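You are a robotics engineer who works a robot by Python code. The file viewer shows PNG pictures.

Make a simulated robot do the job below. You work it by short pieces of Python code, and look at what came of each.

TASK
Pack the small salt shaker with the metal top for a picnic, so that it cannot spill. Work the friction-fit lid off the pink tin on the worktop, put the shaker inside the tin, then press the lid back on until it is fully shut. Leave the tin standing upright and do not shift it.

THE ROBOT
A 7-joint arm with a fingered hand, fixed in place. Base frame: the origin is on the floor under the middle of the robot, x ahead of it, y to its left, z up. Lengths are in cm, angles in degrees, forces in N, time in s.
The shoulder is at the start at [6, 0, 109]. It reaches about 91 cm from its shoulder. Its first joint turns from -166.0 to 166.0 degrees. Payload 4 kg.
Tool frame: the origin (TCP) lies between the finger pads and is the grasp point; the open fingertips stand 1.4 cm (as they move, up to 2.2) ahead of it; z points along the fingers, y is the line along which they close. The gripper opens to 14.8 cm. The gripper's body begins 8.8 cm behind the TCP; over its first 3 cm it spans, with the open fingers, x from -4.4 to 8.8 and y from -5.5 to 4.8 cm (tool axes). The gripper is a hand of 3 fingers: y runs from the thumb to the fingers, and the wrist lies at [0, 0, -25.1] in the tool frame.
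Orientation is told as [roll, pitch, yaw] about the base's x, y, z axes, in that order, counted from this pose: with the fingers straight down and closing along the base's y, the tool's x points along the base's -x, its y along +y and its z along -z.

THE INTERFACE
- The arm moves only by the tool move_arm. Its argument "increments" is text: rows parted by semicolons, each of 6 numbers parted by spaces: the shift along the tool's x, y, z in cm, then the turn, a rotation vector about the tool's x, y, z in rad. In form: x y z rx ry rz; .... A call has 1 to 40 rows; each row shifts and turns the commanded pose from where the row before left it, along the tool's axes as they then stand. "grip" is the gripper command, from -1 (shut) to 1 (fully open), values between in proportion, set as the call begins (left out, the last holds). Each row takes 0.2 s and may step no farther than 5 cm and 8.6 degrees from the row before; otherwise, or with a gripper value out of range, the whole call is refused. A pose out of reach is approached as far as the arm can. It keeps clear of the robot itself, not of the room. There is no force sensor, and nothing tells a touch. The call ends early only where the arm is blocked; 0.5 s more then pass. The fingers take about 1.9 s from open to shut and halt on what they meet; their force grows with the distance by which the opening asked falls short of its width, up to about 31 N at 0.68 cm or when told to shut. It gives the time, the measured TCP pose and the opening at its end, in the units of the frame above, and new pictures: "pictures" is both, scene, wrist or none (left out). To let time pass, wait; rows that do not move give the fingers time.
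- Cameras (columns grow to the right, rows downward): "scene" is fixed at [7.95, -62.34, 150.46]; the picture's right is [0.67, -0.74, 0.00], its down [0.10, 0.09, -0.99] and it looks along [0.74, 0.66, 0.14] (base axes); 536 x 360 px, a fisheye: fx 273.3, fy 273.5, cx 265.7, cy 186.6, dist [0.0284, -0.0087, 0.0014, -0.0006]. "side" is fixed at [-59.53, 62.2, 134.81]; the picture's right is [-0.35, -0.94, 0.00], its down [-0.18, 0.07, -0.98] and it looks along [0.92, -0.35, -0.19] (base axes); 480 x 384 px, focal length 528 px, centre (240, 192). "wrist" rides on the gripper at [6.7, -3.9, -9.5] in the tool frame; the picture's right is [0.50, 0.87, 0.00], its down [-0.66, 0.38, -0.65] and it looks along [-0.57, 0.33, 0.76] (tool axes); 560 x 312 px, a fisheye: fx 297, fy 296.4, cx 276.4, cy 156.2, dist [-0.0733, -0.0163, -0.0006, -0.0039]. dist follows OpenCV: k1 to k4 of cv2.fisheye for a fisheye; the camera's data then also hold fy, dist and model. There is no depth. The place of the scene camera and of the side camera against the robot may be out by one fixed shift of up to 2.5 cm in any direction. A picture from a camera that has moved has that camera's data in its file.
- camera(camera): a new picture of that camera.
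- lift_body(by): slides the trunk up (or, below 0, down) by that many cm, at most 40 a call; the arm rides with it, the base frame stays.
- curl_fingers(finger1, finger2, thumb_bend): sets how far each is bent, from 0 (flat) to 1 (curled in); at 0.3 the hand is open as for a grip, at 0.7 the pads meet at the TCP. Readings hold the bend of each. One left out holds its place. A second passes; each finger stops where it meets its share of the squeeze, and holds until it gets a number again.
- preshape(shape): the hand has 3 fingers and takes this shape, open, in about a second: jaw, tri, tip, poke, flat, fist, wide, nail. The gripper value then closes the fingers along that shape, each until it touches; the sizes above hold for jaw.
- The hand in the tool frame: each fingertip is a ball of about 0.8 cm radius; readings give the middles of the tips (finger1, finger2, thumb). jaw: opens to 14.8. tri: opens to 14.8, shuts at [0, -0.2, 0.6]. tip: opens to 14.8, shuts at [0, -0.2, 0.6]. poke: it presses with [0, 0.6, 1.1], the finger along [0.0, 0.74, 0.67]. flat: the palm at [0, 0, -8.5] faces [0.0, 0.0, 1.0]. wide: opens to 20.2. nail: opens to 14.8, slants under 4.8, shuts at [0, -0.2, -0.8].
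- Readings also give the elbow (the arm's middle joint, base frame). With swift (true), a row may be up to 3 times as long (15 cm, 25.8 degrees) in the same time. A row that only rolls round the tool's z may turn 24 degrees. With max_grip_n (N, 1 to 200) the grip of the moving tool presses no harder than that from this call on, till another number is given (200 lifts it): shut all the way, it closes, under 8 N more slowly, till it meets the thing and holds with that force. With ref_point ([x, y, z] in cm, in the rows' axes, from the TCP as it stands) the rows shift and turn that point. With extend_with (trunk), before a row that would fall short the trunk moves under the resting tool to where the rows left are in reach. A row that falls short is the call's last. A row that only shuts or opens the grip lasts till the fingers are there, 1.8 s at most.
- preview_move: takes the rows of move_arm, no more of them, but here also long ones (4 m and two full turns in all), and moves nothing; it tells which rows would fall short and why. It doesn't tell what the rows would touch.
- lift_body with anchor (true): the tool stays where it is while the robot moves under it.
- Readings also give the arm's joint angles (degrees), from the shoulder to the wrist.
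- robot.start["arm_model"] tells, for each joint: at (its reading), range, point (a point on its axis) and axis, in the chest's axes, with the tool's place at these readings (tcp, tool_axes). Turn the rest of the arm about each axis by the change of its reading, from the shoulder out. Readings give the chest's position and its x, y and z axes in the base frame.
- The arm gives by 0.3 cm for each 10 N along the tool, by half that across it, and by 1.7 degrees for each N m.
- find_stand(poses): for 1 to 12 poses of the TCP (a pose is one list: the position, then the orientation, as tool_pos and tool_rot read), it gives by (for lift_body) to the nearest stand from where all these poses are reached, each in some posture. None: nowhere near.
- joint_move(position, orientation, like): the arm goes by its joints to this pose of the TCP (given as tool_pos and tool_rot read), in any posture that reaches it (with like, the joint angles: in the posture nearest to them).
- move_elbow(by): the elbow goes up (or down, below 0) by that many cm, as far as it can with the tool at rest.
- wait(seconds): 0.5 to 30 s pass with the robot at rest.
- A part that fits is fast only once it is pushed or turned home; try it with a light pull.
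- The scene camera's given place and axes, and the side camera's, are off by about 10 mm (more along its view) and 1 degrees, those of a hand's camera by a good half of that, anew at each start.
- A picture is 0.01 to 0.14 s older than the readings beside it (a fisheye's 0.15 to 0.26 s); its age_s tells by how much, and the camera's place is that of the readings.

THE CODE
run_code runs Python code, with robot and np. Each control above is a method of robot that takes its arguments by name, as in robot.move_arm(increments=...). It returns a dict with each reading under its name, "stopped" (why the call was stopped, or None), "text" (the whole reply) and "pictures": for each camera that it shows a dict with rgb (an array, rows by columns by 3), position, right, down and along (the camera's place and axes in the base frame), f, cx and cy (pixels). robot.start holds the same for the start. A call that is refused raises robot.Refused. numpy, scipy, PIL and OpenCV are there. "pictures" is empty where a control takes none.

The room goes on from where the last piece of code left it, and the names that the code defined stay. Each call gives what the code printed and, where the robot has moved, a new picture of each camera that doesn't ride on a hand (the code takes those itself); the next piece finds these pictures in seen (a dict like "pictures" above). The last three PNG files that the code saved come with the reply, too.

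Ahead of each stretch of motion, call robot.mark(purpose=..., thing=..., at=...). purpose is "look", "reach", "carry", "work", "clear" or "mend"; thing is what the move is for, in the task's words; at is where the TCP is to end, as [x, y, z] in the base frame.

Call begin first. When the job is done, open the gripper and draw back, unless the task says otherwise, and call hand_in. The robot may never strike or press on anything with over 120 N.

Request:
begin()

```text
The code runs in /workdir/runs/start0.
time: 0.0
tool_pos: [31.92, 25.35, 132.82]
tool_rot: [0.0, -0.1, 0.0]
gripper_width: 14.79
shape: jaw
bend: [0.3, 0.3, 0.3]
fingertips: [[7.1, 4.1, 0.58], [-7.08, 4.01, 0.63], [0.0, -8.24, 0.59]]
joint angles: [-69.5, 8.3, -31.4, 59.7, 4.7, 113.0, -49.8]
elbow: [10.56, 6.71, 141.92]
trunk travel left (down, up): [-52.5, 6.5]
chest position: [-0.01, -0.03, 109.09]
chest axes: [[1.0, 0.0004, 0.0], [-0.0004, 1.0, -0.0001], [0.0, 0.0001, 1.0]]
at 0 s; pictures: scene, side
```

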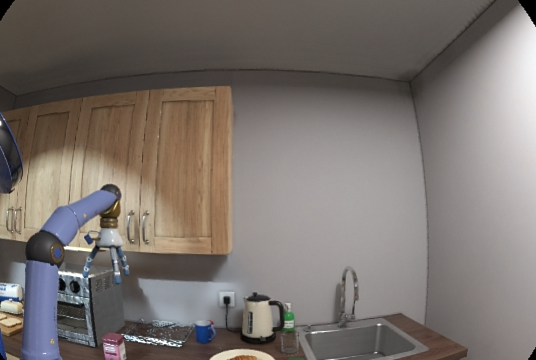

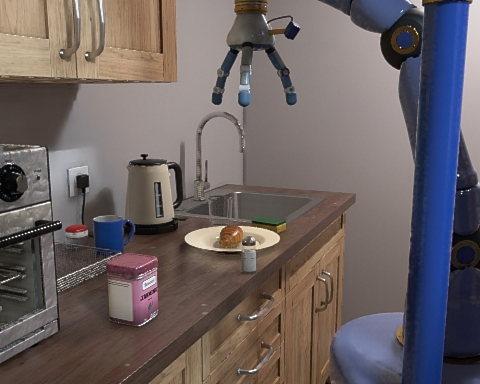

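```python
from PIL import Image
import json
print(robot.start.keys())
print(robot.start['arm_model'])
P={}
for c in ['scene','side','wrist']:
    r=robot.camera(camera=c)
    P[c]=r['pictures'][c]
    print(c,{k:v for k,v in P[c].items() if k!='rgb'})
def save(img,name,s=2,box=None):
    im=Image.fromarray(np.asarray(img).astype('uint8'))
    if box: im=im.crop(box)
    im=im.resize((int(im.width*s),int(im.height*s)),Image.LANCZOS); im.save(name)
save(P['side']['rgb'],'side.png',4,(60,170,340,384))
save(P['scene']['rgb'],'scene.png',4,(0,240,320,360))
save(P['wrist']['rgb'],'wrist.png',2.5)
```

```text
dict_keys(['stopped', 'text', 'time', 'tool_pos', 'tool_rot', 'gripper_width', 'shape', 'bend', 'fingertips', 'joint angles', 'elbow', 'trunk travel left (down, up)', 'chest position', 'chest axes', 'pictures', 'arm_model'])
{'at': [-69.5, 8.32, -31.4, 59.73, 4.66, 113.05, -49.85], 'range': [[-164.0, 164.0], [-84.0, 118.0], [-147.0, 147.0], [2.0, 147.0], [-164.0, 164.0], [-115.0, 115.0], [-172.0, 172.0]], 'point': [[6.0, -0.01, -16.17], [6.0, -0.01, 0.02], [6.51, 1.35, 10.01], [10.57, 6.77, 32.88], [16.55, 12.22, 40.28], [32.0, 25.28, 48.9], [32.01, 25.28, 41.9]], 'axis': [[0.0, 0.0001, -1.0], [-0.9367, 0.3501, 0.0], [0.0507, 0.1354, 0.9895], [-0.619, 0.7817, -0.0753], [0.7024, 0.594, 0.3921], [-0.6455, 0.7637, -0.0006], [0.0009, 0.0, -1.0]], 'slides': [False, False, False, False, False, False, False], 'tcp': [32.02, 25.28, 23.84], 'tool_axes': [[-1.0, -0.001, -0.0009], [-0.001, 1.0, 0.0], [0.0009, 0.0, -1.0]]}
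scene {'position': array([  7.95, -62.34, 150.46]), 'right': array([ 0.6684, -0.7438,  0.    ]), 'down': array([ 0.1032,  0.0928, -0.9903]), 'along': array([0.7366, 0.6619, 0.1388]), 'f': 273.3, 'cx': 265.7, 'cy': 186.6, 'fy': 273.5, 'dist': array([ 0.0284, -0.0087,  0.0014, -0.0006]), 'model': 'fisheye', 'age_s': 0.188}
side {'position': array([-59.53,  62.2 , 134.81]), 'right': array([-0.3545, -0.9351,  0.    ]), 'down': array([-0.1773,  0.0672, -0.9819]), 'along': array([ 0.9181, -0.348 , -0.1896]), 'f': 527.5, 'cx': 240.0, 'cy': 192.0, 'age_s': 0.071}
wrist {'position': array([ 25.18,  21.41, 142.32]), 'right': array([-0.501 ,  0.8654, -0.0014]), 'down': array([0.6536, 0.3794, 0.6549]), 'along': array([ 0.5673,  0.3272, -0.7557]), 'f': 297.0, 'cx': 276.4, 'cy': 156.2, 'fy': 296.4, 'dist': array([-0.0733, -0.0163, -0.0006, -0.0039]), 'model': 'fisheye', 'age_s': 0.236}
at 0 s; pictures: side.png, scene.png, wrist.png
```

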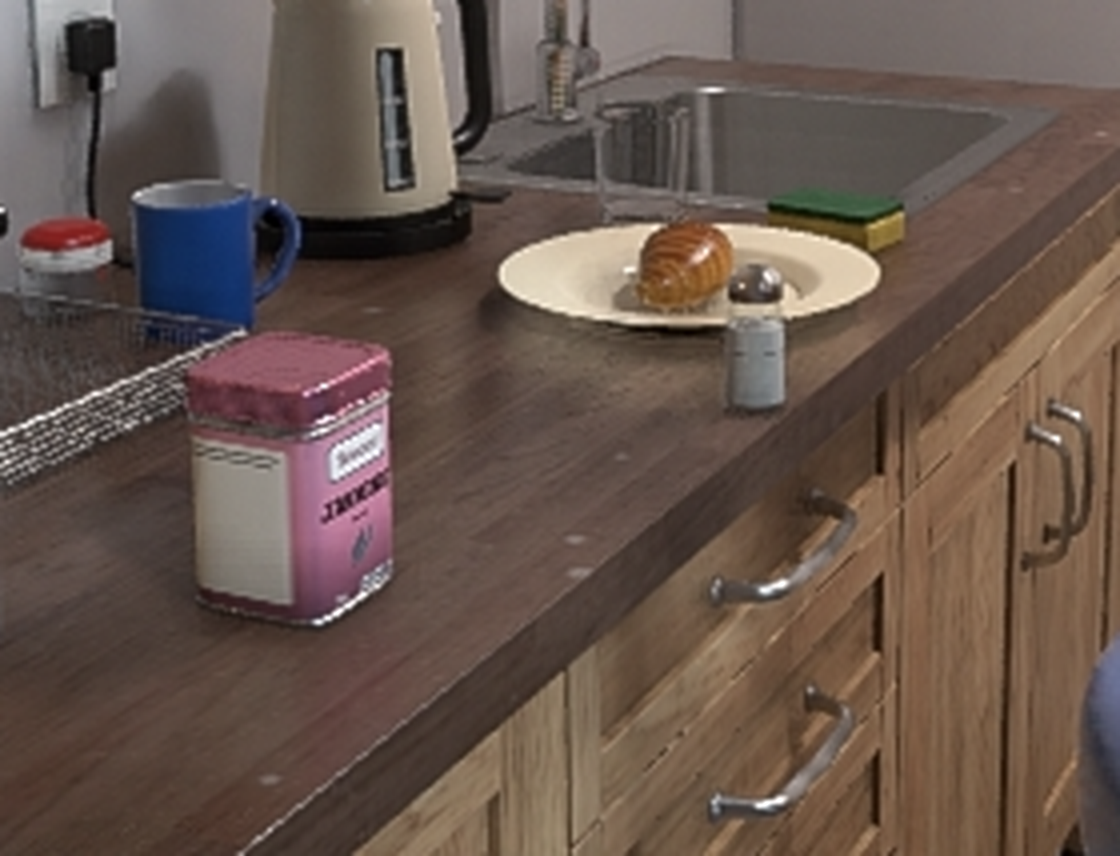

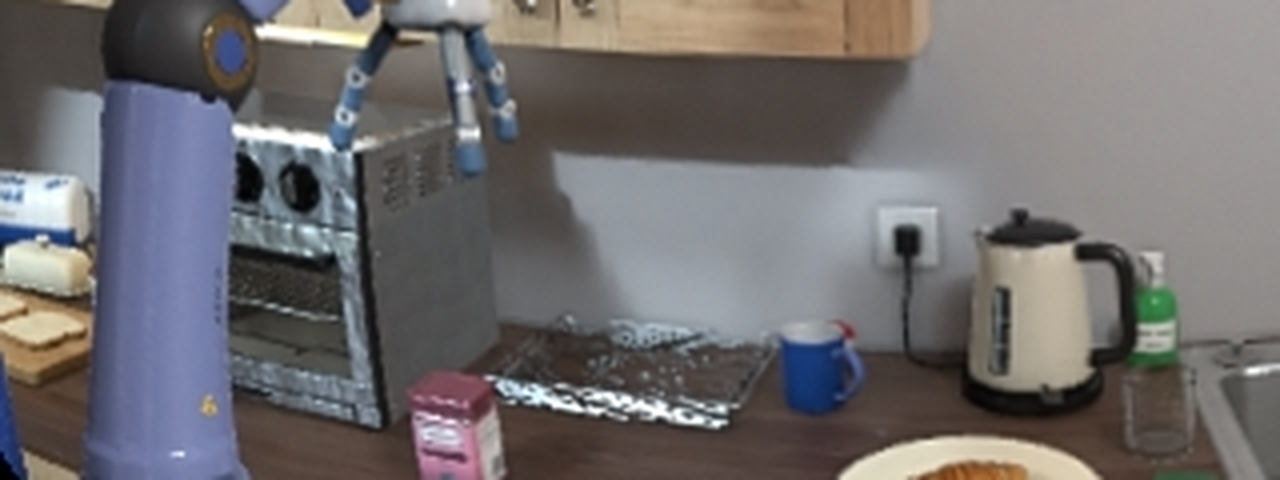

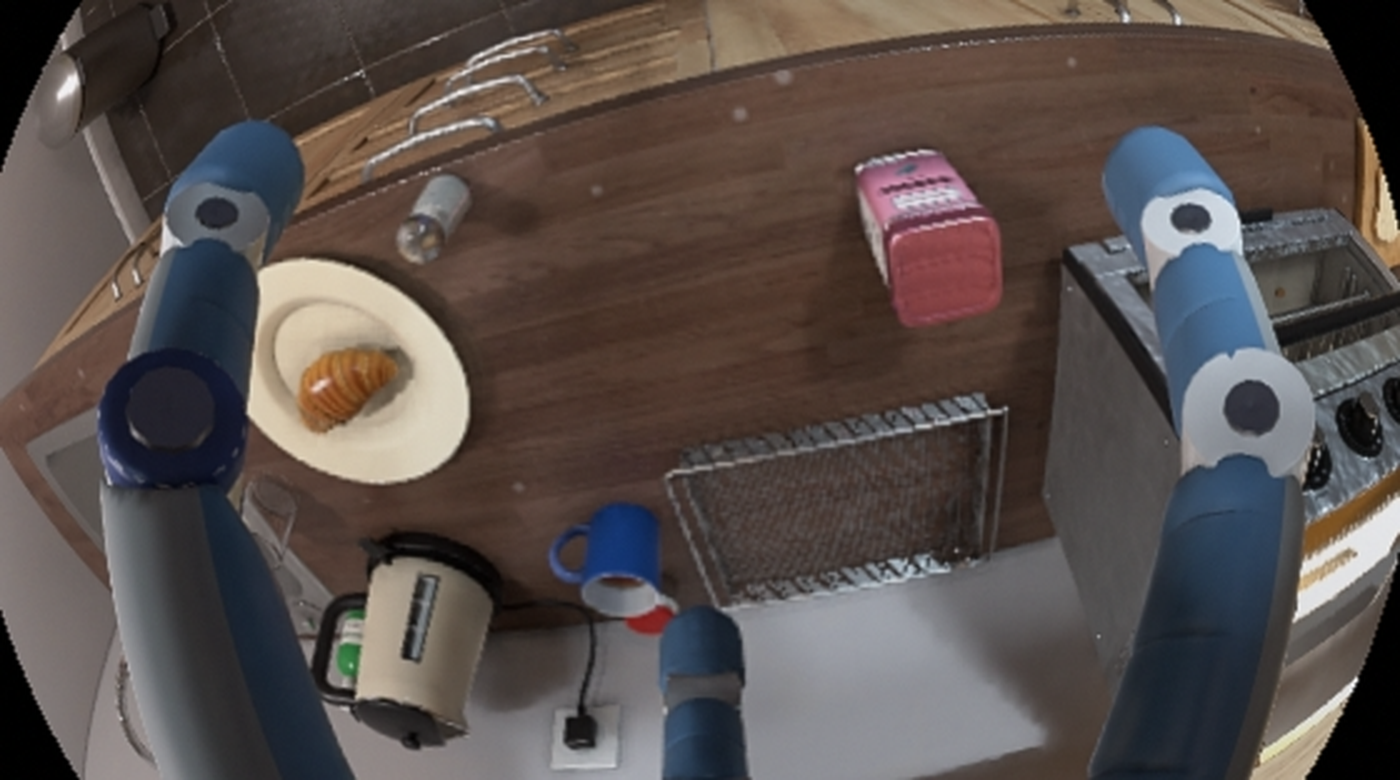

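```python
import cv2
from scipy.spatial.transform import Rotation as Rot
from scipy.optimize import least_squares
def ray(c,u,v):
    fy=c.get('fy',c['f'])
    x=(u-c['cx'])/c['f']; y=(v-c['cy'])/fy
    if c.get('model')=='fisheye':
        td=np.hypot(x,y); k=c['dist']; t=td
        for i in range(30):
            f=t*(1+k[0]*t**2+k[1]*t**4+k[2]*t**6+k[3]*t**8)-td
            df=1+3*k[0]*t**2+5*k[1]*t**4+7*k[2]*t**6+9*k[3]*t**8
            t-=f/df
        s=np.sin(t)/max(td,1e-9); d=np.array([x*s,y*s,np.cos(t)])
    else:
        d=np.array([x,y,1.]); d/=np.linalg.norm(d)
    return np.array(c['position']), d[0]*np.array(c['right'])+d[1]*np.array(c['down'])+d[2]*np.array(c['along'])
def proj(c,p):
    p=np.atleast_2d(p)-np.array(c['position'])
    x=p@np.array(c['right']);y=p@np.array(c['down']);z=p@np.array(c['along'])
    fy=c.get('fy',c['f'])
    if c.get('model')=='fisheye':
        r=np.hypot(x,y); t=np.arctan2(r,z);k=c['dist']
        td=t*(1+k[0]*t**2+k[1]*t**4+k[2]*t**6+k[3]*t**8)
        s=td/np.maximum(r,1e-9)
        return np.stack([c['cx']+c['f']*x*s,c['cy']+fy*y*s],1)
    return np.stack([c['cx']+c['f']*x/z,c['cy']+fy*y/z],1)
def tri(obs):
    A=np.zeros((3,3));b=np.zeros(3);L=[]
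    for c,u,v in obs:
        o,d=ray(c,u,v);M=np.eye(3)-np.outer(d,d);A+=M;b+=M@o;L.append((o,M))
    p=np.linalg.solve(A,b)
    return p.round(2),[round(np.linalg.norm(M@(p-o)),2) for o,M in L]
def onz(c,u,v,z):
    o,d=ray(c,u,v);return o+d*(z-o[2])/d[2]
from PIL import ImageDraw
def zoom(c,name,box,s=8,pts=None,grid=10,lines=None):
    im=Image.fromarray(np.asarray(c['rgb']).astype('uint8')).crop(box)
    im=im.resize((im.width*s,im.height*s),Image.BICUBIC);d=ImageDraw.Draw(im)
    f=lambda u,v:((u+.5-box[0])*s,(v+.5-box[1])*s)
    if grid:
        for u in range(-(-box[0]//grid)*grid,box[2],grid):
            x=f(u,0)[0];d.line([x,0,x,8],fill='yellow');d.text((x+2,8),str(u),fill='yellow')
            for v in range(-(-box[1]//grid)*grid,box[3],grid):
                y=f(0,v)[1];d.ellipse([x-1,y-1,x+1,y+1],fill='yellow')
        for v in range(-(-box[1]//grid)*grid,box[3],grid):
            y=f(0,v)[1];d.line([0,y,8,y],fill='yellow');d.text((10,y-5),str(v),fill='yellow')
    if pts is not None:
        for u,v in proj(c,pts):
            x,y=f(u,v);d.ellipse([x-2,y-2,x+2,y+2],fill='lime')
    if lines is not None:
        for L in lines:
            d.line([f(u,v) for u,v in proj(c,L)],fill='lime')
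    im.save(name);return im
zoom(P['side'],'a.png',(95,240,175,335),10)
zoom(P['wrist'],'b.png',(330,50,415,140),10)
zoom(P['scene'],'c.png',(90,320,140,360),16)
W=P['wrist'];S=P['side'];C=P['scene']
print('shaker top',tri([(W,1*419/2.5,241/2.5),(S,60+756/4,170+270/4)]))
print('lid top',tri([(W,946/2.5,271/2.5),(S,60+290/4,170+360/4),(C,452/4,240+382/4)]))
print('lid top',tri([(W,946/2.5,271/2.5),(S,60+290/4,170+360/4)]))
for a,b in [((740,114),(576,540)),((783,77),(579,573)),((597,190),(622,457)),((1071,62),(268,779)),((518,487),(372,311))]:
    print(tri([(W,a[0]/2.5-.3,a[1]/2.5-.3),(S,60+b[0]/4-.4,170+b[1]/4-.4)]))
```

```text
shaker top (array([54.52, 16.74, 99.96]), [np.float64(0.09), np.float64(0.09)])
lid top (array([ 37.79,  47.34, 103.28]), [np.float64(0.38), np.float64(0.27), np.float64(0.54)])
lid top (array([ 37.39,  47.36, 103.2 ]), [np.float64(0.09), np.float64(0.09)])
(array([38.73, 33.09, 91.52]), [np.float64(0.12), np.float64(0.12)])
(array([34.63, 34.16, 91.56]), [np.float64(0.1), np.float64(0.1)])
(array([49.47, 27.05, 91.37]), [np.float64(0.08), np.float64(0.08)])
(array([19.73, 51.66, 91.64]), [np.float64(0.05), np.float64(0.05)])
(array([84.73, 34.31, 90.86]), [np.float64(0.14), np.float64(0.14)])
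at 0 s; pictures: a.png, b.png, c.png
```

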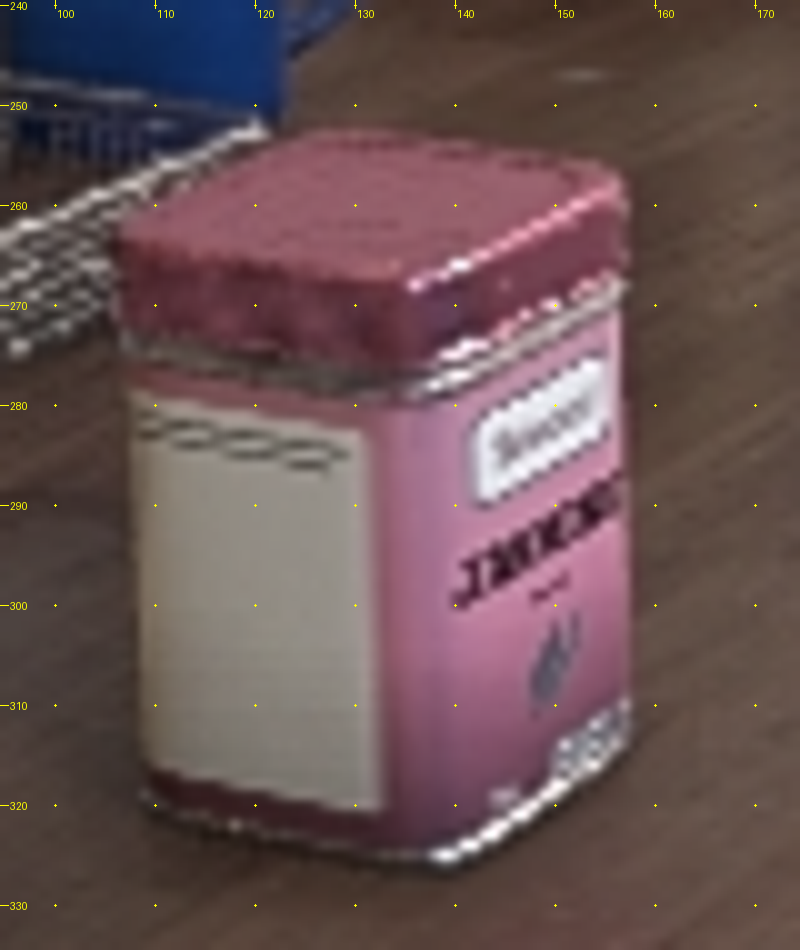

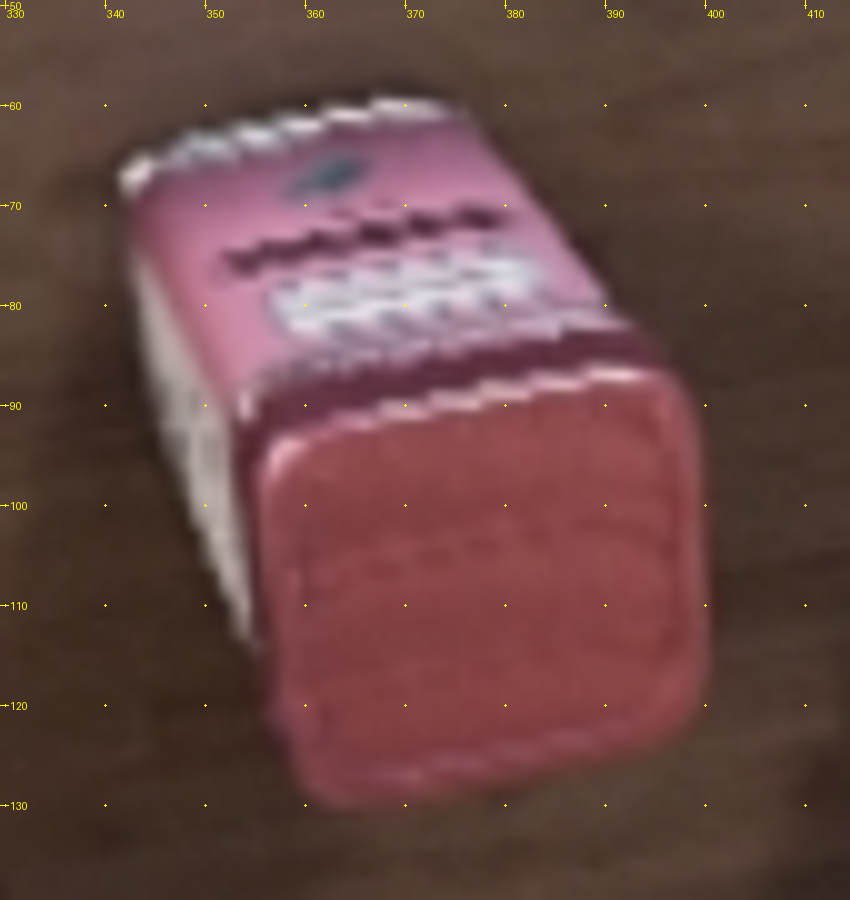

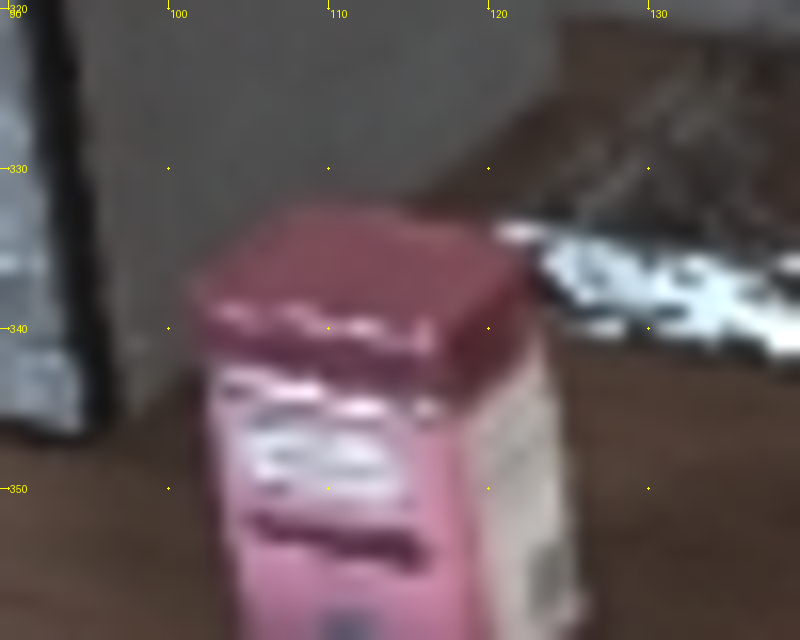

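```python
def rr(cx,cy,z,a,b,yaw,r=1.2,n=8):
    pts=[]
    for k,(sx,sy) in enumerate([(1,1),(-1,1),(-1,-1),(1,-1)]):
        for t in np.linspace(0,np.pi/2,n)+k*np.pi/2:
            pts.append([sx*(a/2-r)+r*np.cos(t),sy*(b/2-r)+r*np.sin(t)])
    pts.append(pts[0]);pts=np.array(pts)
    y=np.radians(yaw);R=np.array([[np.cos(y),-np.sin(y)],[np.sin(y),np.cos(y)]])
    q=pts@R.T+[cx,cy]
    return np.c_[q,np.full(len(q),z)]
def sdf(p,cx,cy,a,b,yaw,r):
    y=np.radians(yaw);R=np.array([[np.cos(y),-np.sin(y)],[np.sin(y),np.cos(y)]])
    q=np.abs((p[:,:2]-[cx,cy])@R)-[a/2-r,b/2-r]
    return np.linalg.norm(np.maximum(q,0),axis=1)+np.minimum(q.max(1),0)-r
px=[(357,94),(365,91.3),(375,89),(385,87),(393,86.2),(397.5,88),(399.5,95),(400.3,105),(400.5,115),(399,121),(394,124.5),(385,126.7),(375,128.8),(364,130.3),(360,128.5),(358,121),(356.5,110),(355.5,100)]
q=np.array([onz(W,u,v,103.2) for u,v in px])
r=least_squares(lambda x:sdf(q,*x),[37.4,47.3,7.5,7,-40,1.2]);print(r.x,r.fun.round(2))
T=r.x
L=[rr(T[0],T[1],z,T[2],T[3],T[4],T[5]) for z in (103.2,101.2,91.4)]
zoom(S,'a.png',(95,240,175,335),10,lines=L)
zoom(W,'b.png',(330,50,415,140),10,lines=L)
im1=zoom(S,'c1.png',(230,228,270,280),14);im2=zoom(W,'c2.png',(150,62,198,114),14)
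im=Image.new('RGB',(im1.width+im2.width,im1.height));im.paste(im1,(0,0));im.paste(im2,(im1.width,0));im.save('c.png')
for u,v in [(300,210),(350,170),(500,120),(700,75),(900,38),(1100,25)]:
    print(onz(W,u/2.5,v/2.5,91.4))
print('oven',onz(W,1045/2.5,498/2.5,91.4),onz(W,1064/2.5,255/2.5,92.4))
print('basket',onz(W,668/2.5,472/2.5,95),onz(W,1005/2.5,408/2.5,95))
```

```text
[ 37.45123743  47.60896842   7.59125712   7.67432968 -44.2122027
   1.38929173] [ 0.08 -0.06  0.01  0.04 -0.04 -0.01 -0.01  0.04  0.01 -0.03 -0.04  0.03
  0.03 -0.02  0.02  0.01  0.   -0.07]
[62.48120169  4.37238496 91.4       ]
[56.81991305  7.93882889 91.4       ]
[47.59861911 18.04577343 91.4       ]
[37.66996375 29.28936561 91.4       ]
[27.30572175 39.67149493 91.4       ]
[15.23272716 52.00805336 91.4       ]
oven [56.99076188 88.00507891 91.4       ] [33.23031067 62.98813128 92.4       ]
basket [70.5561433  45.11025886 95.        ] [47.8813628  68.29144116 95.        ]
at 0 s; pictures: c1.png, c2.png, c.png
```

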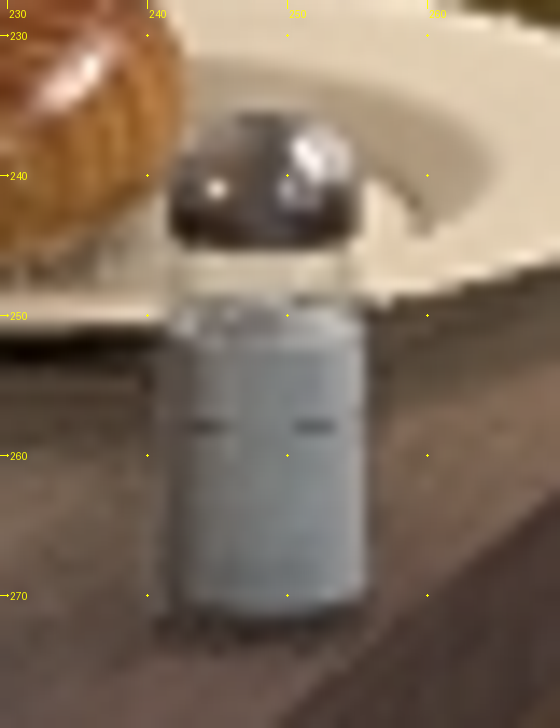

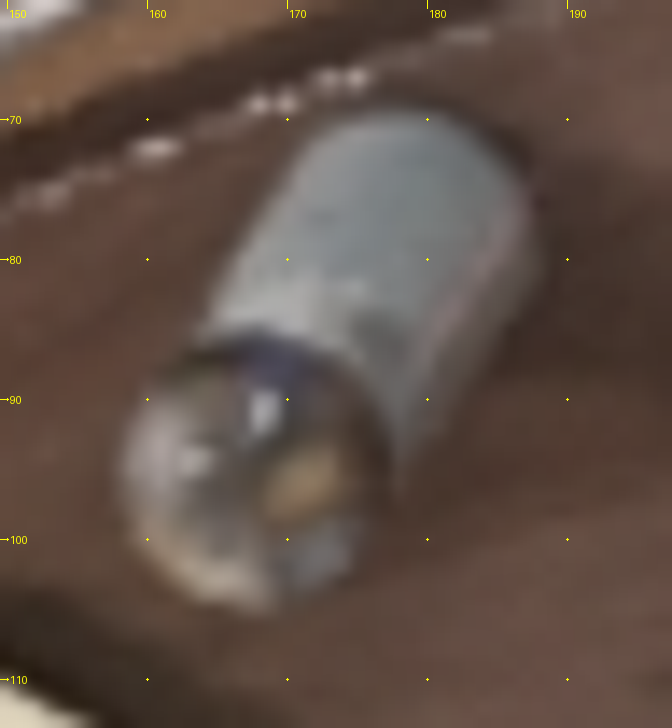

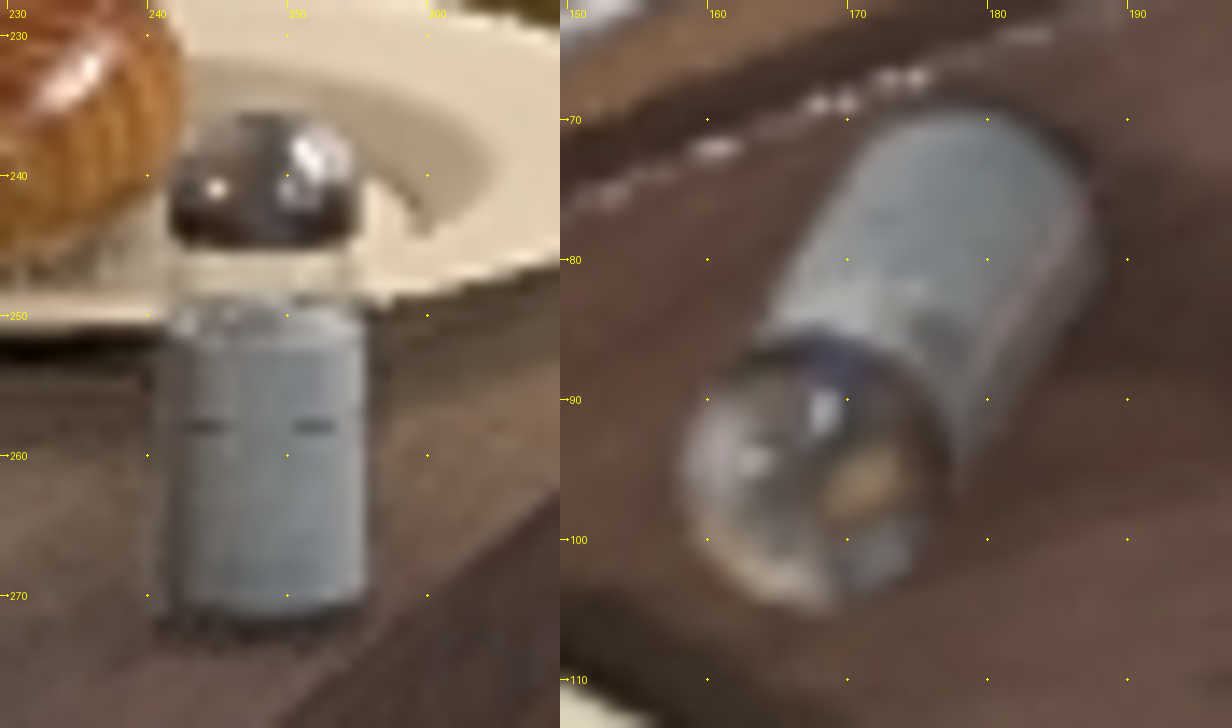

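View /workdir/runs/start0/a.png

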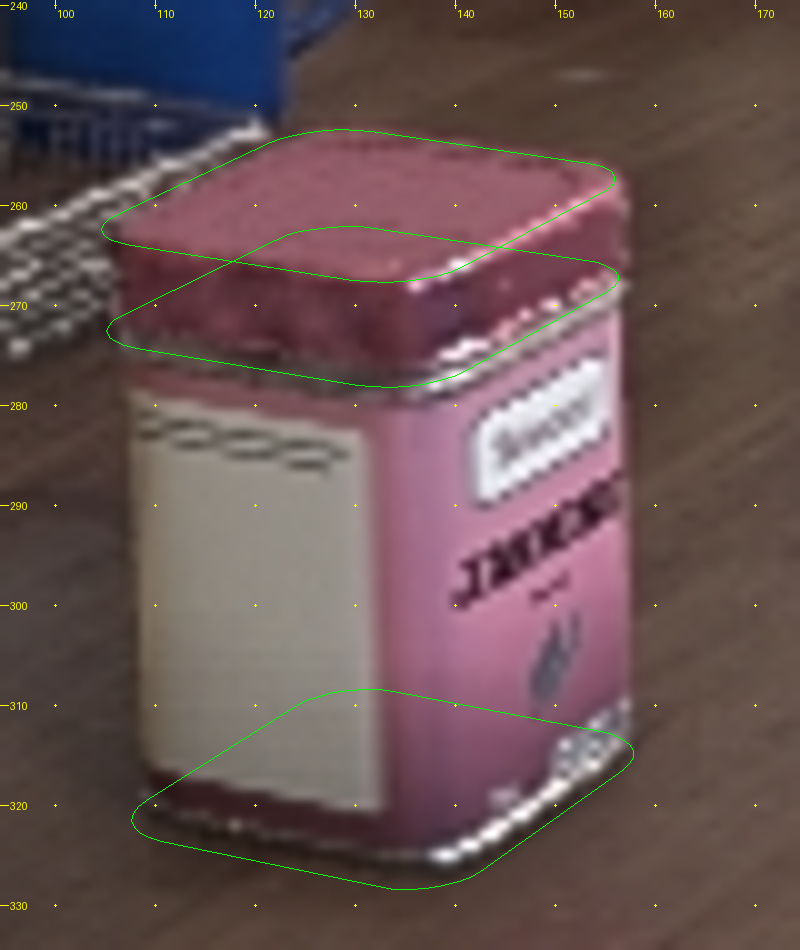

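View /workdir/runs/start0/b.png

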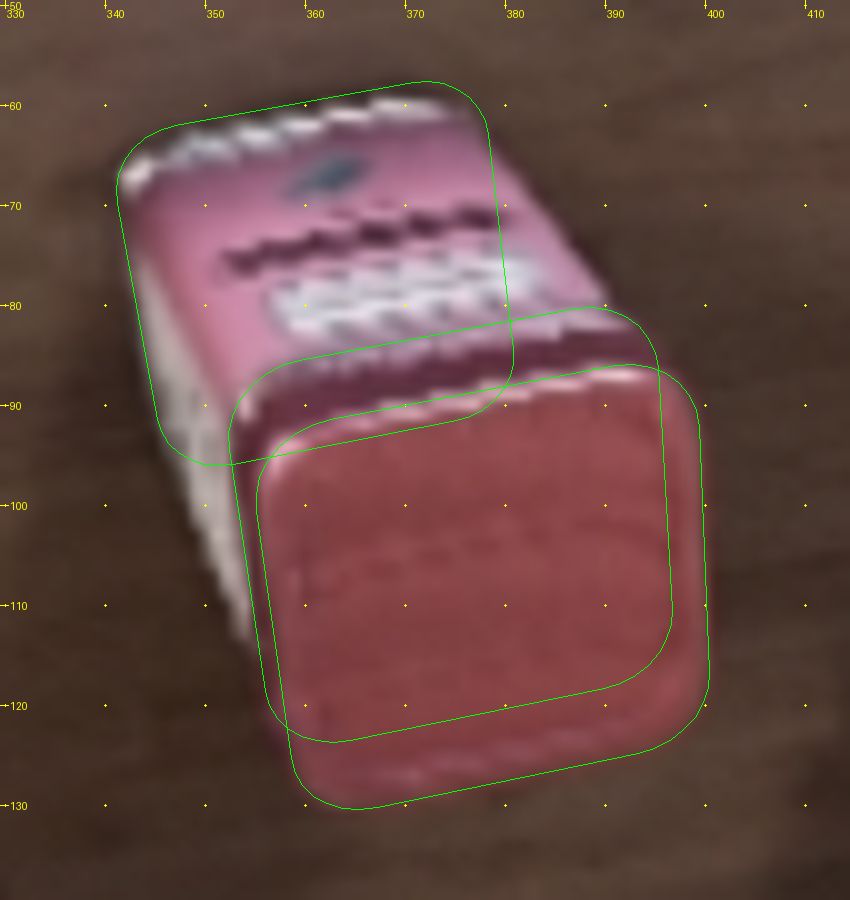

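```python
R0=np.diag([-1.,1,-1])
def Rm(rpy): return Rot.from_euler('xyz',rpy,degrees=True).as_matrix()@R0
st=robot.start
def t2b(s,p): return np.array(s['tool_pos'])+np.atleast_2d(p)@Rm(s['tool_rot']).T
def sphere_outline(c,p,r):
    d=p-c['position'];D=np.linalg.norm(d);d=d/D
    a=np.cross(d,[0,0,1.]);a/=np.linalg.norm(a);b=np.cross(d,a)
    t=np.linspace(0,2*np.pi,40)[:,None]
    rr_=r*np.sqrt(1-(r/D)**2)
    return p-d*r*r/D+rr_*(np.cos(t)*a+np.sin(t)*b)
tips=t2b(st,st['fingertips'])
L=[sphere_outline(W,p,0.8) for p in tips]
ims=[zoom(W,'t.png',b,7,lines=L,pts=tips) for b in [(60,35,135,115),(430,35,505,115),(245,230,320,310)]]
def cat(ims,name):
    im=Image.new('RGB',(sum(i.width for i in ims),max(i.height for i in ims)));x=0
    for i in ims: im.paste(i,(x,0));x+=i.width
    im.save(name)
cat(ims,'a.png')
L=[sphere_outline(S,p,0.8) for p in tips]
i1=zoom(S,'t.png',(195,0,315,115),7,lines=L,pts=tips)
L=[sphere_outline(C,p,0.8) for p in tips]
i2=zoom(C,'t.png',(70,205,145,295),9,lines=L,pts=tips)
cat([i1,i2],'b.png')
print('oven bottom front',tri([(W,1064/2.5,255/2.5),(S,59,336),(C,95.5,346)]))
print('oven top front',tri([(S,49,147),(C,89,278)]))
print('cab corner',tri([(S,176,80),(C,228,254)]))
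```

```text
oven bottom front (array([32.97, 61.88, 92.94]), [np.float64(0.53), np.float64(0.9), np.float64(0.41)])
oven top front (array([ 32.89,  60.87, 125.54]), [np.float64(0.06), np.float64(0.06)])
cab corner (array([ 83.19,  26.66, 137.71]), [np.float64(0.21), np.float64(0.21)])
at 0 s; pictures: a.png, t.png, b.png
```

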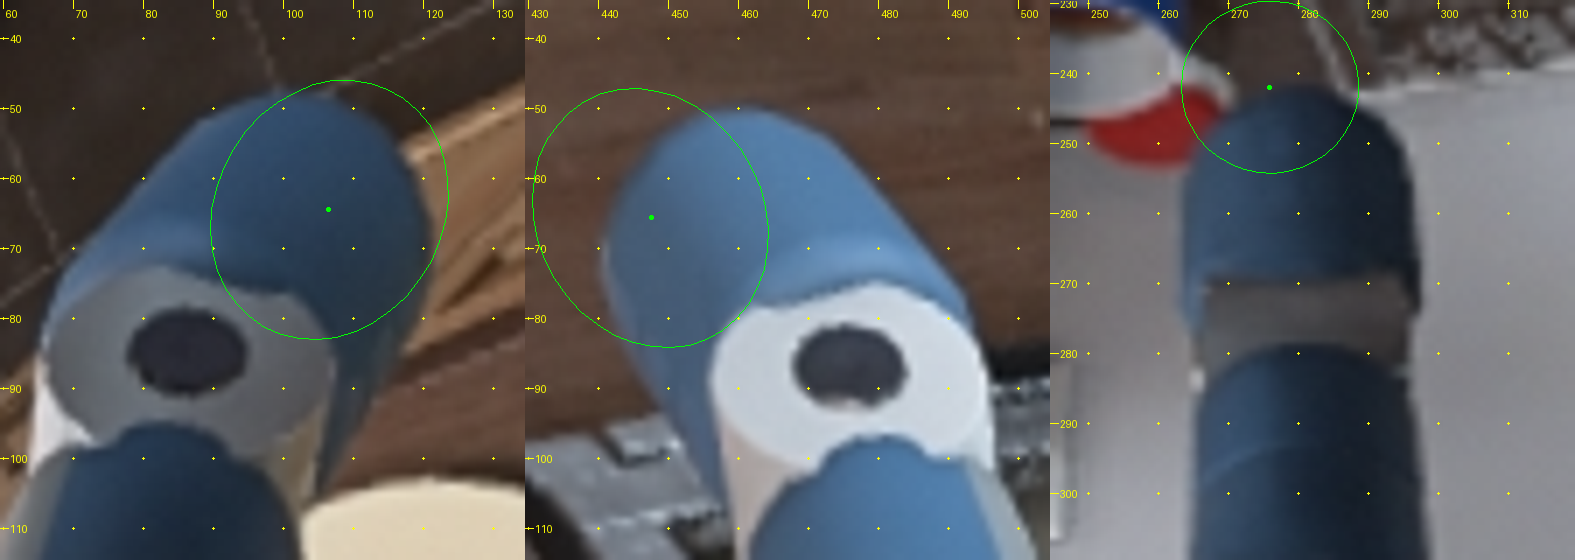

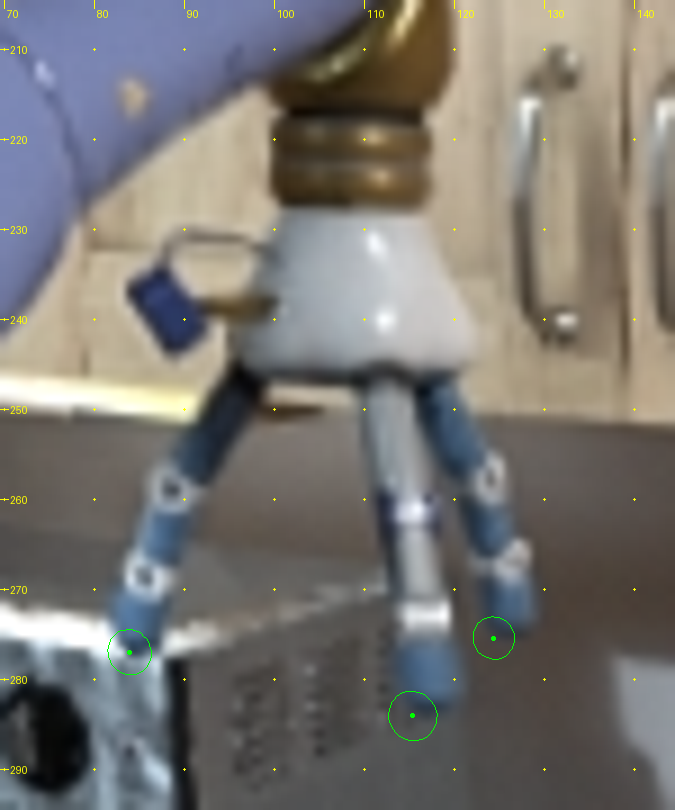

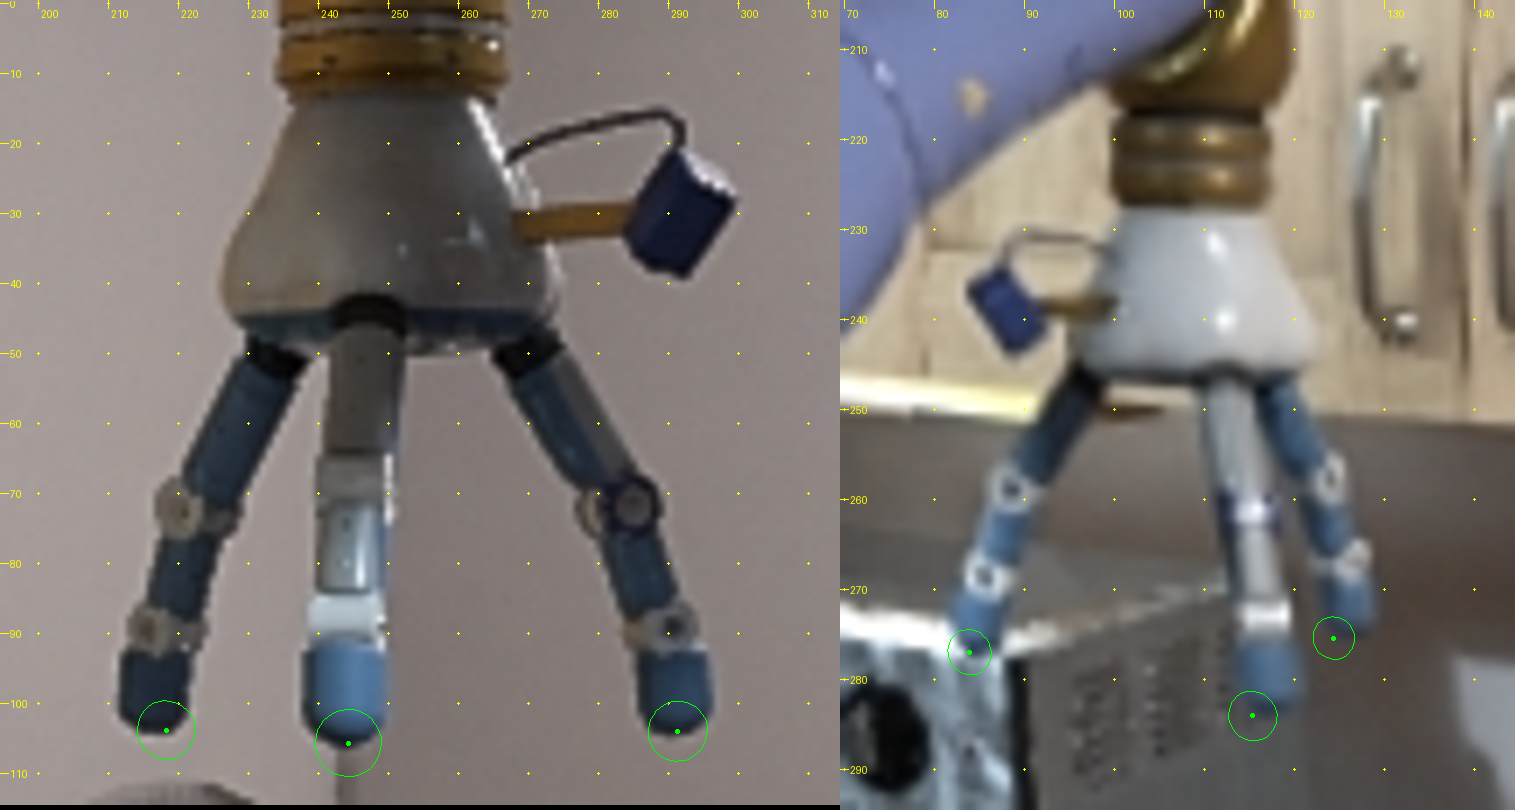

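```python
from scipy.spatial.transform import Slerp
from scipy.interpolate import CubicSpline, PchipInterpolator
cmd={'p':np.array([31.92,25.35,132.82]),'R':Rm([0,-0.05,0])}
LOG=[]
def rows_from(poses):
    p,R=cmd['p'].copy(),cmd['R'].copy();rows=[]
    for q,Q in poses:
        d=R.T@(q-p);rv=Rot.from_matrix(R.T@Q).as_rotvec()
        rows.append(' '.join('%.5f'%x for x in list(d)+list(rv)));p,R=q,Q
    return '; '.join(rows)
def path(wps,vmax=3.2,wmax=7.0,nmin=2):
    ps=[cmd['p']]+[np.array(w[0],float) for w in wps]
    Rs=[cmd['R']]+[(Rm(w[1]) if np.ndim(w[1])==1 else w[1]) for w in wps]
    RR=Rot.from_matrix(np.array(Rs))
    seg=[max(np.linalg.norm(ps[i+1]-ps[i])/vmax,np.degrees((RR[i].inv()*RR[i+1]).magnitude())/wmax,1e-3) for i in range(len(wps))]
    s=np.r_[0,np.cumsum(seg)]
    f=PchipInterpolator(s,np.array(ps));sl=Slerp(s,RR)
    n=max(nmin,int(np.ceil(s[-1]))+ (2 if s[-1]>2 else 1))
    while True:
        w=np.minimum(1,np.minimum(np.arange(1,n+1),np.arange(n,0,-1))/2.6);u=np.clip(np.cumsum(w)/w.sum()*s[-1],0,s[-1])
        poses=[(f(x),sl(x).as_matrix()) for x in u]
        pp=np.array([ps[0]]+[a for a,b in poses]);Q=Rot.from_matrix(np.array([Rs[0]]+[b for a,b in poses]))
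        if np.linalg.norm(np.diff(pp,axis=0),axis=1).max()<4.8 and np.degrees((Q[:-1].inv()*Q[1:]).magnitude()).max()<8.4: return poses
        n+=1
def show(r):
    print({k:r.get(k) for k in ['stopped','time','tool_pos','tool_rot','gripper_width','bend','fingertips','joint angles','elbow','trunk travel left (down, up)']})
def run(poses,**kw):
    r=robot.move_arm(increments=rows_from(poses),**kw)
    cmd['p'],cmd['R']=np.array(poses[-1][0]).copy(),poses[-1][1].copy()
    LOG.append(r);show(r);print('cmd',cmd['p'].round(2))
    if r['stopped']: print(r['text'])
    return r
def prev(poses): print(robot.preview_move(increments=rows_from(poses))['text'])
import time
def snap(cs=('wrist','side','scene')):
    time.sleep(0.3)
    return {c:robot.camera(camera=c)['pictures'][c] for c in cs}
YAW=-44.2
poses=path([([37.0,46.5,112.5],[0,0,YAW])])
prev(poses)
print(robot.find_stand(poses=[[37.4,47.5,101.5,0,0,YAW],[37.4,47.5,115,0,0,0],[54.5,16.7,97,0,0,YAW],[54.5,16.7,113,0,0,YAW],[46,38,92,0,0,YAW]])['text'])
```

```text
every row is in reach
fingertips at the last pose, as now bent (base frame): [[34.9, 54.3, 111.9], [45.1, 44.4, 111.9], [31.4, 40.6, 111.9]]
by: None
at 0 s; pictures: scene, side
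```

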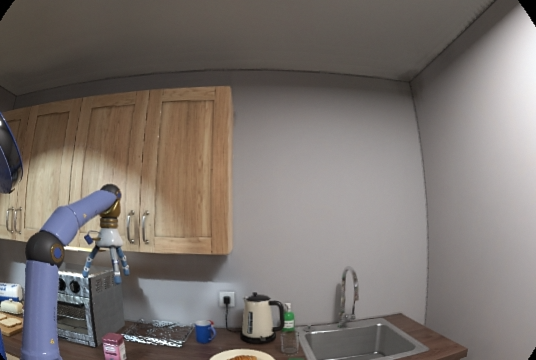

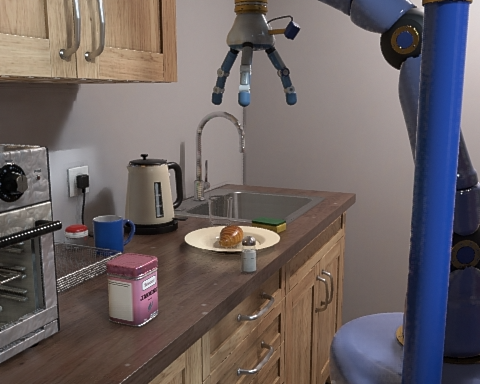

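```python
PS=[[37.4,47.5,101.5,0,0,YAW],[37.4,47.5,115,0,0,0],[54.5,16.7,97,0,0,YAW],[54.5,16.7,113,0,0,YAW],[46,38,92,0,0,YAW]]
for p in PS:
    r=robot.find_stand(poses=[p]);print(p,r['text'])
    prev([(np.array(p[:3]),Rm(p[3:]))])
```

```text
[37.4, 47.5, 101.5, 0, 0, -44.2] by: 0.0
every row is in reach
fingertips at the last pose, as now bent (base frame): [[35.2, 55.3, 100.9], [45.4, 45.5, 100.9], [31.8, 41.6, 100.9]]
[37.4, 47.5, 115, 0, 0, 0] by: None
every row is in reach
fingertips at the last pose, as now bent (base frame): [[30.4, 51.5, 114.4], [44.6, 51.6, 114.4], [37.5, 39.3, 114.4]]
[54.5, 16.7, 97, 0, 0, -44.2] by: 0.0
every row is in reach
fingertips at the last pose, as now bent (base frame): [[52.4, 24.6, 96.4], [62.6, 14.7, 96.4], [48.9, 10.8, 96.4]]
[54.5, 16.7, 113, 0, 0, -44.2] by: 0.0
every row is in reach
fingertips at the last pose, as now bent (base frame): [[52.4, 24.6, 112.4], [62.6, 14.7, 112.4], [48.9, 10.8, 112.4]]
[46, 38, 92, 0, 0, -44.2] by: 0.0
every row is in reach
fingertips at the last pose, as now bent (base frame): [[43.9, 45.8, 91.4], [54.0, 36.0, 91.4], [40.4, 32.1, 91.4]]
at 0 s; pictures: scene, side
```

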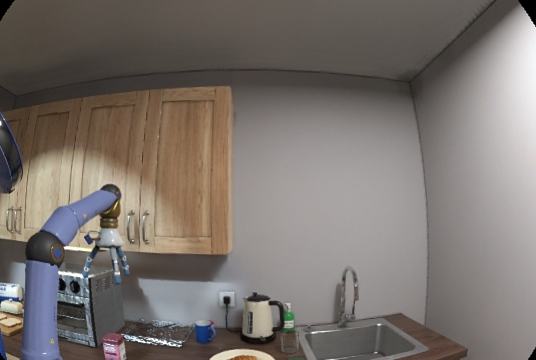

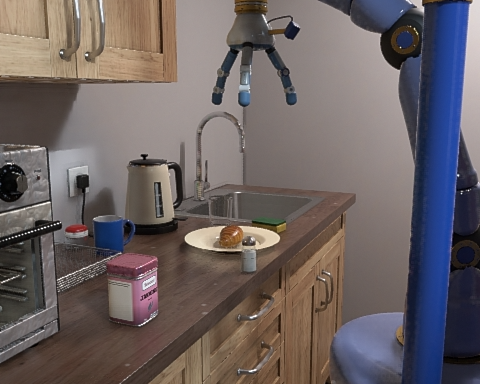

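```python
robot.mark(purpose='reach',thing='lid of the pink tin',at=[37.4,47.5,101.6])
r=run(path([([37.2,46.9,110.5],[0,0,YAW])]),grip=0.65)
V1=snap();s1=r
print({k:v for k,v in V1['wrist'].items() if k!='rgb'})
L=[rr(T[0],T[1],z,T[2],T[3],T[4],T[5]) for z in (103.2,101.2,91.4)]
zoom(V1['wrist'],'a.png',(0,0,560,312),3,lines=L,grid=20)
tips=t2b(r,r['fingertips'])
zoom(V1['side'],'b.png',(70,110,210,335),5,lines=[sphere_outline(V1['side'],p,0.8) for p in tips])
```

```text
{'stopped': None, 'time': 2.9, 'tool_pos': [37.04, 47.04, 110.44], 'tool_rot': [-0.1, -0.1, -44.0], 'gripper_width': 12.13, 'bend': [0.37, 0.37, 0.38], 'fingertips': [[5.99, 3.38, 0.54], [-6.05, 3.34, 0.61], [0.01, -6.89, 0.67]], 'joint angles': [-70.9, 41.8, -31.4, 52.2, 20.1, 90.5, 0.6], 'elbow': [16.05, 22.66, 132.04], 'trunk travel left (down, up)': [-52.5, 6.5]}
cmd [ 37.2  46.9 110.5]
{'position': array([ 29.6 ,  48.98, 119.85]), 'right': array([ 0.2438,  0.9698, -0.0041]), 'down': array([ 0.7344, -0.1819,  0.654 ]), 'along': array([ 0.6335, -0.1625, -0.7565]), 'f': 297.0, 'cx': 276.4, 'cy': 156.2, 'fy': 296.4, 'dist': array([-0.0733, -0.0163, -0.0006, -0.0039]), 'model': 'fisheye', 'age_s': 0.227}
at 3 s; pictures: scene, side, a.png, b.png
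```

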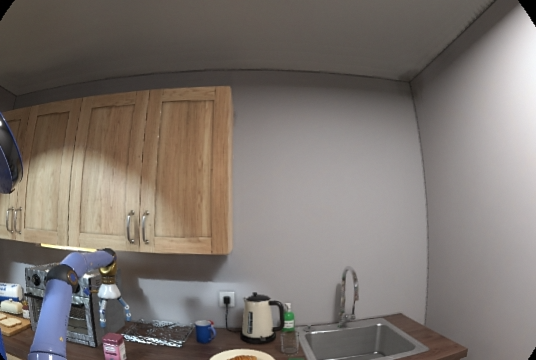

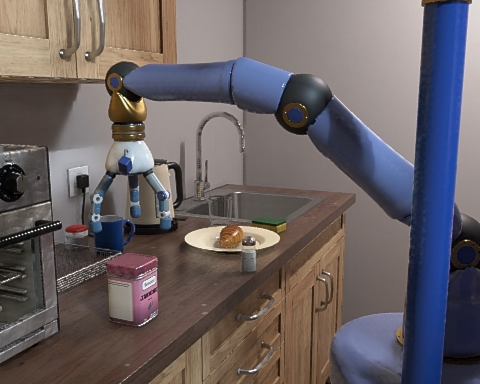

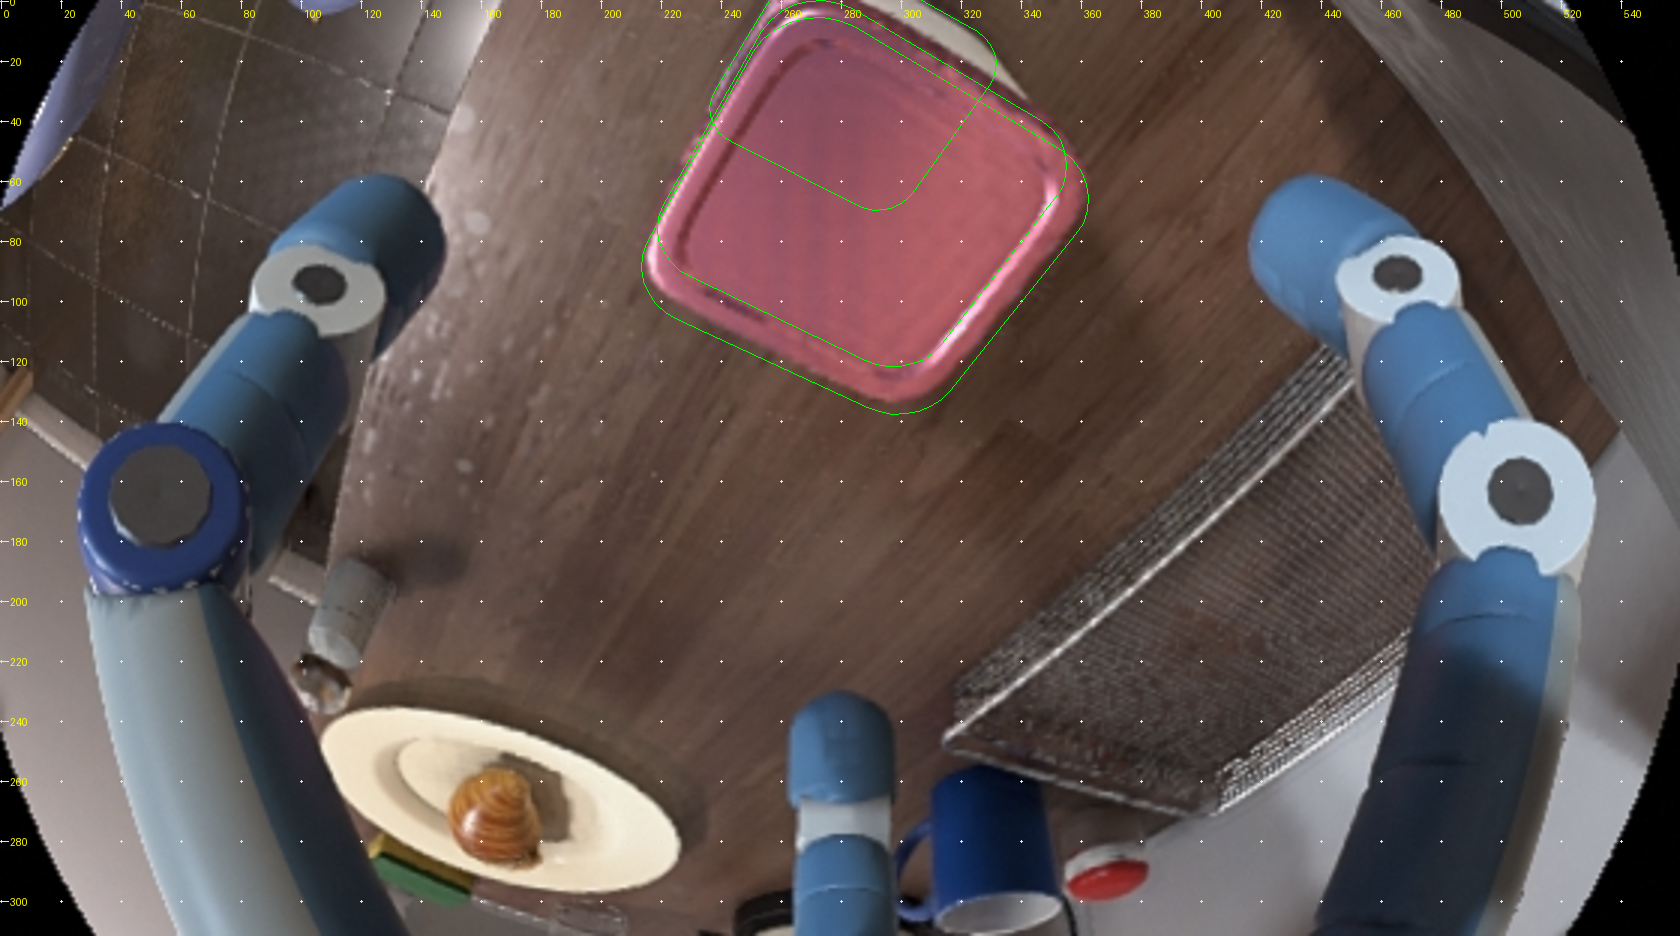

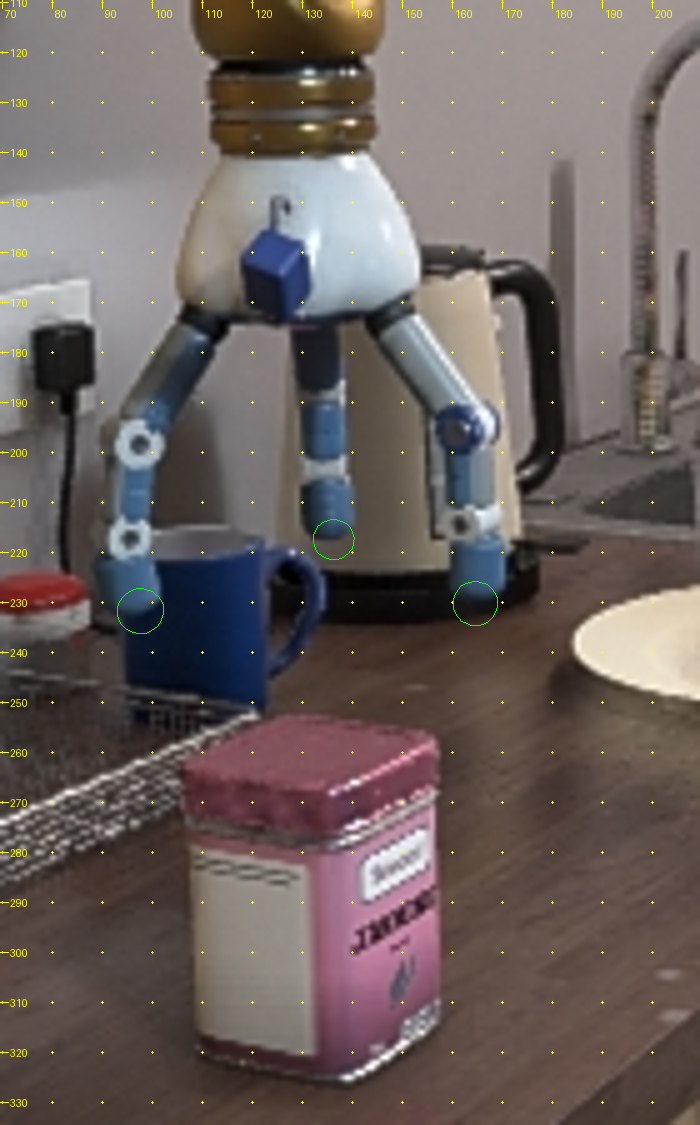

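```python
W1=V1['wrist'];S1=V1['side']
zoom(W1,'a.png',(130,0,370,170),6)
ims=[zoom(W1,'t.png',b,7) for b in [(75,50,155,125),(410,50,495,125),(250,222,310,297)]]
cat(ims,'b.png')
zoom(S1,'c.png',(85,180,180,285),12)
```

```text
at 3 s; pictures: t.png, b.png, c.png
```

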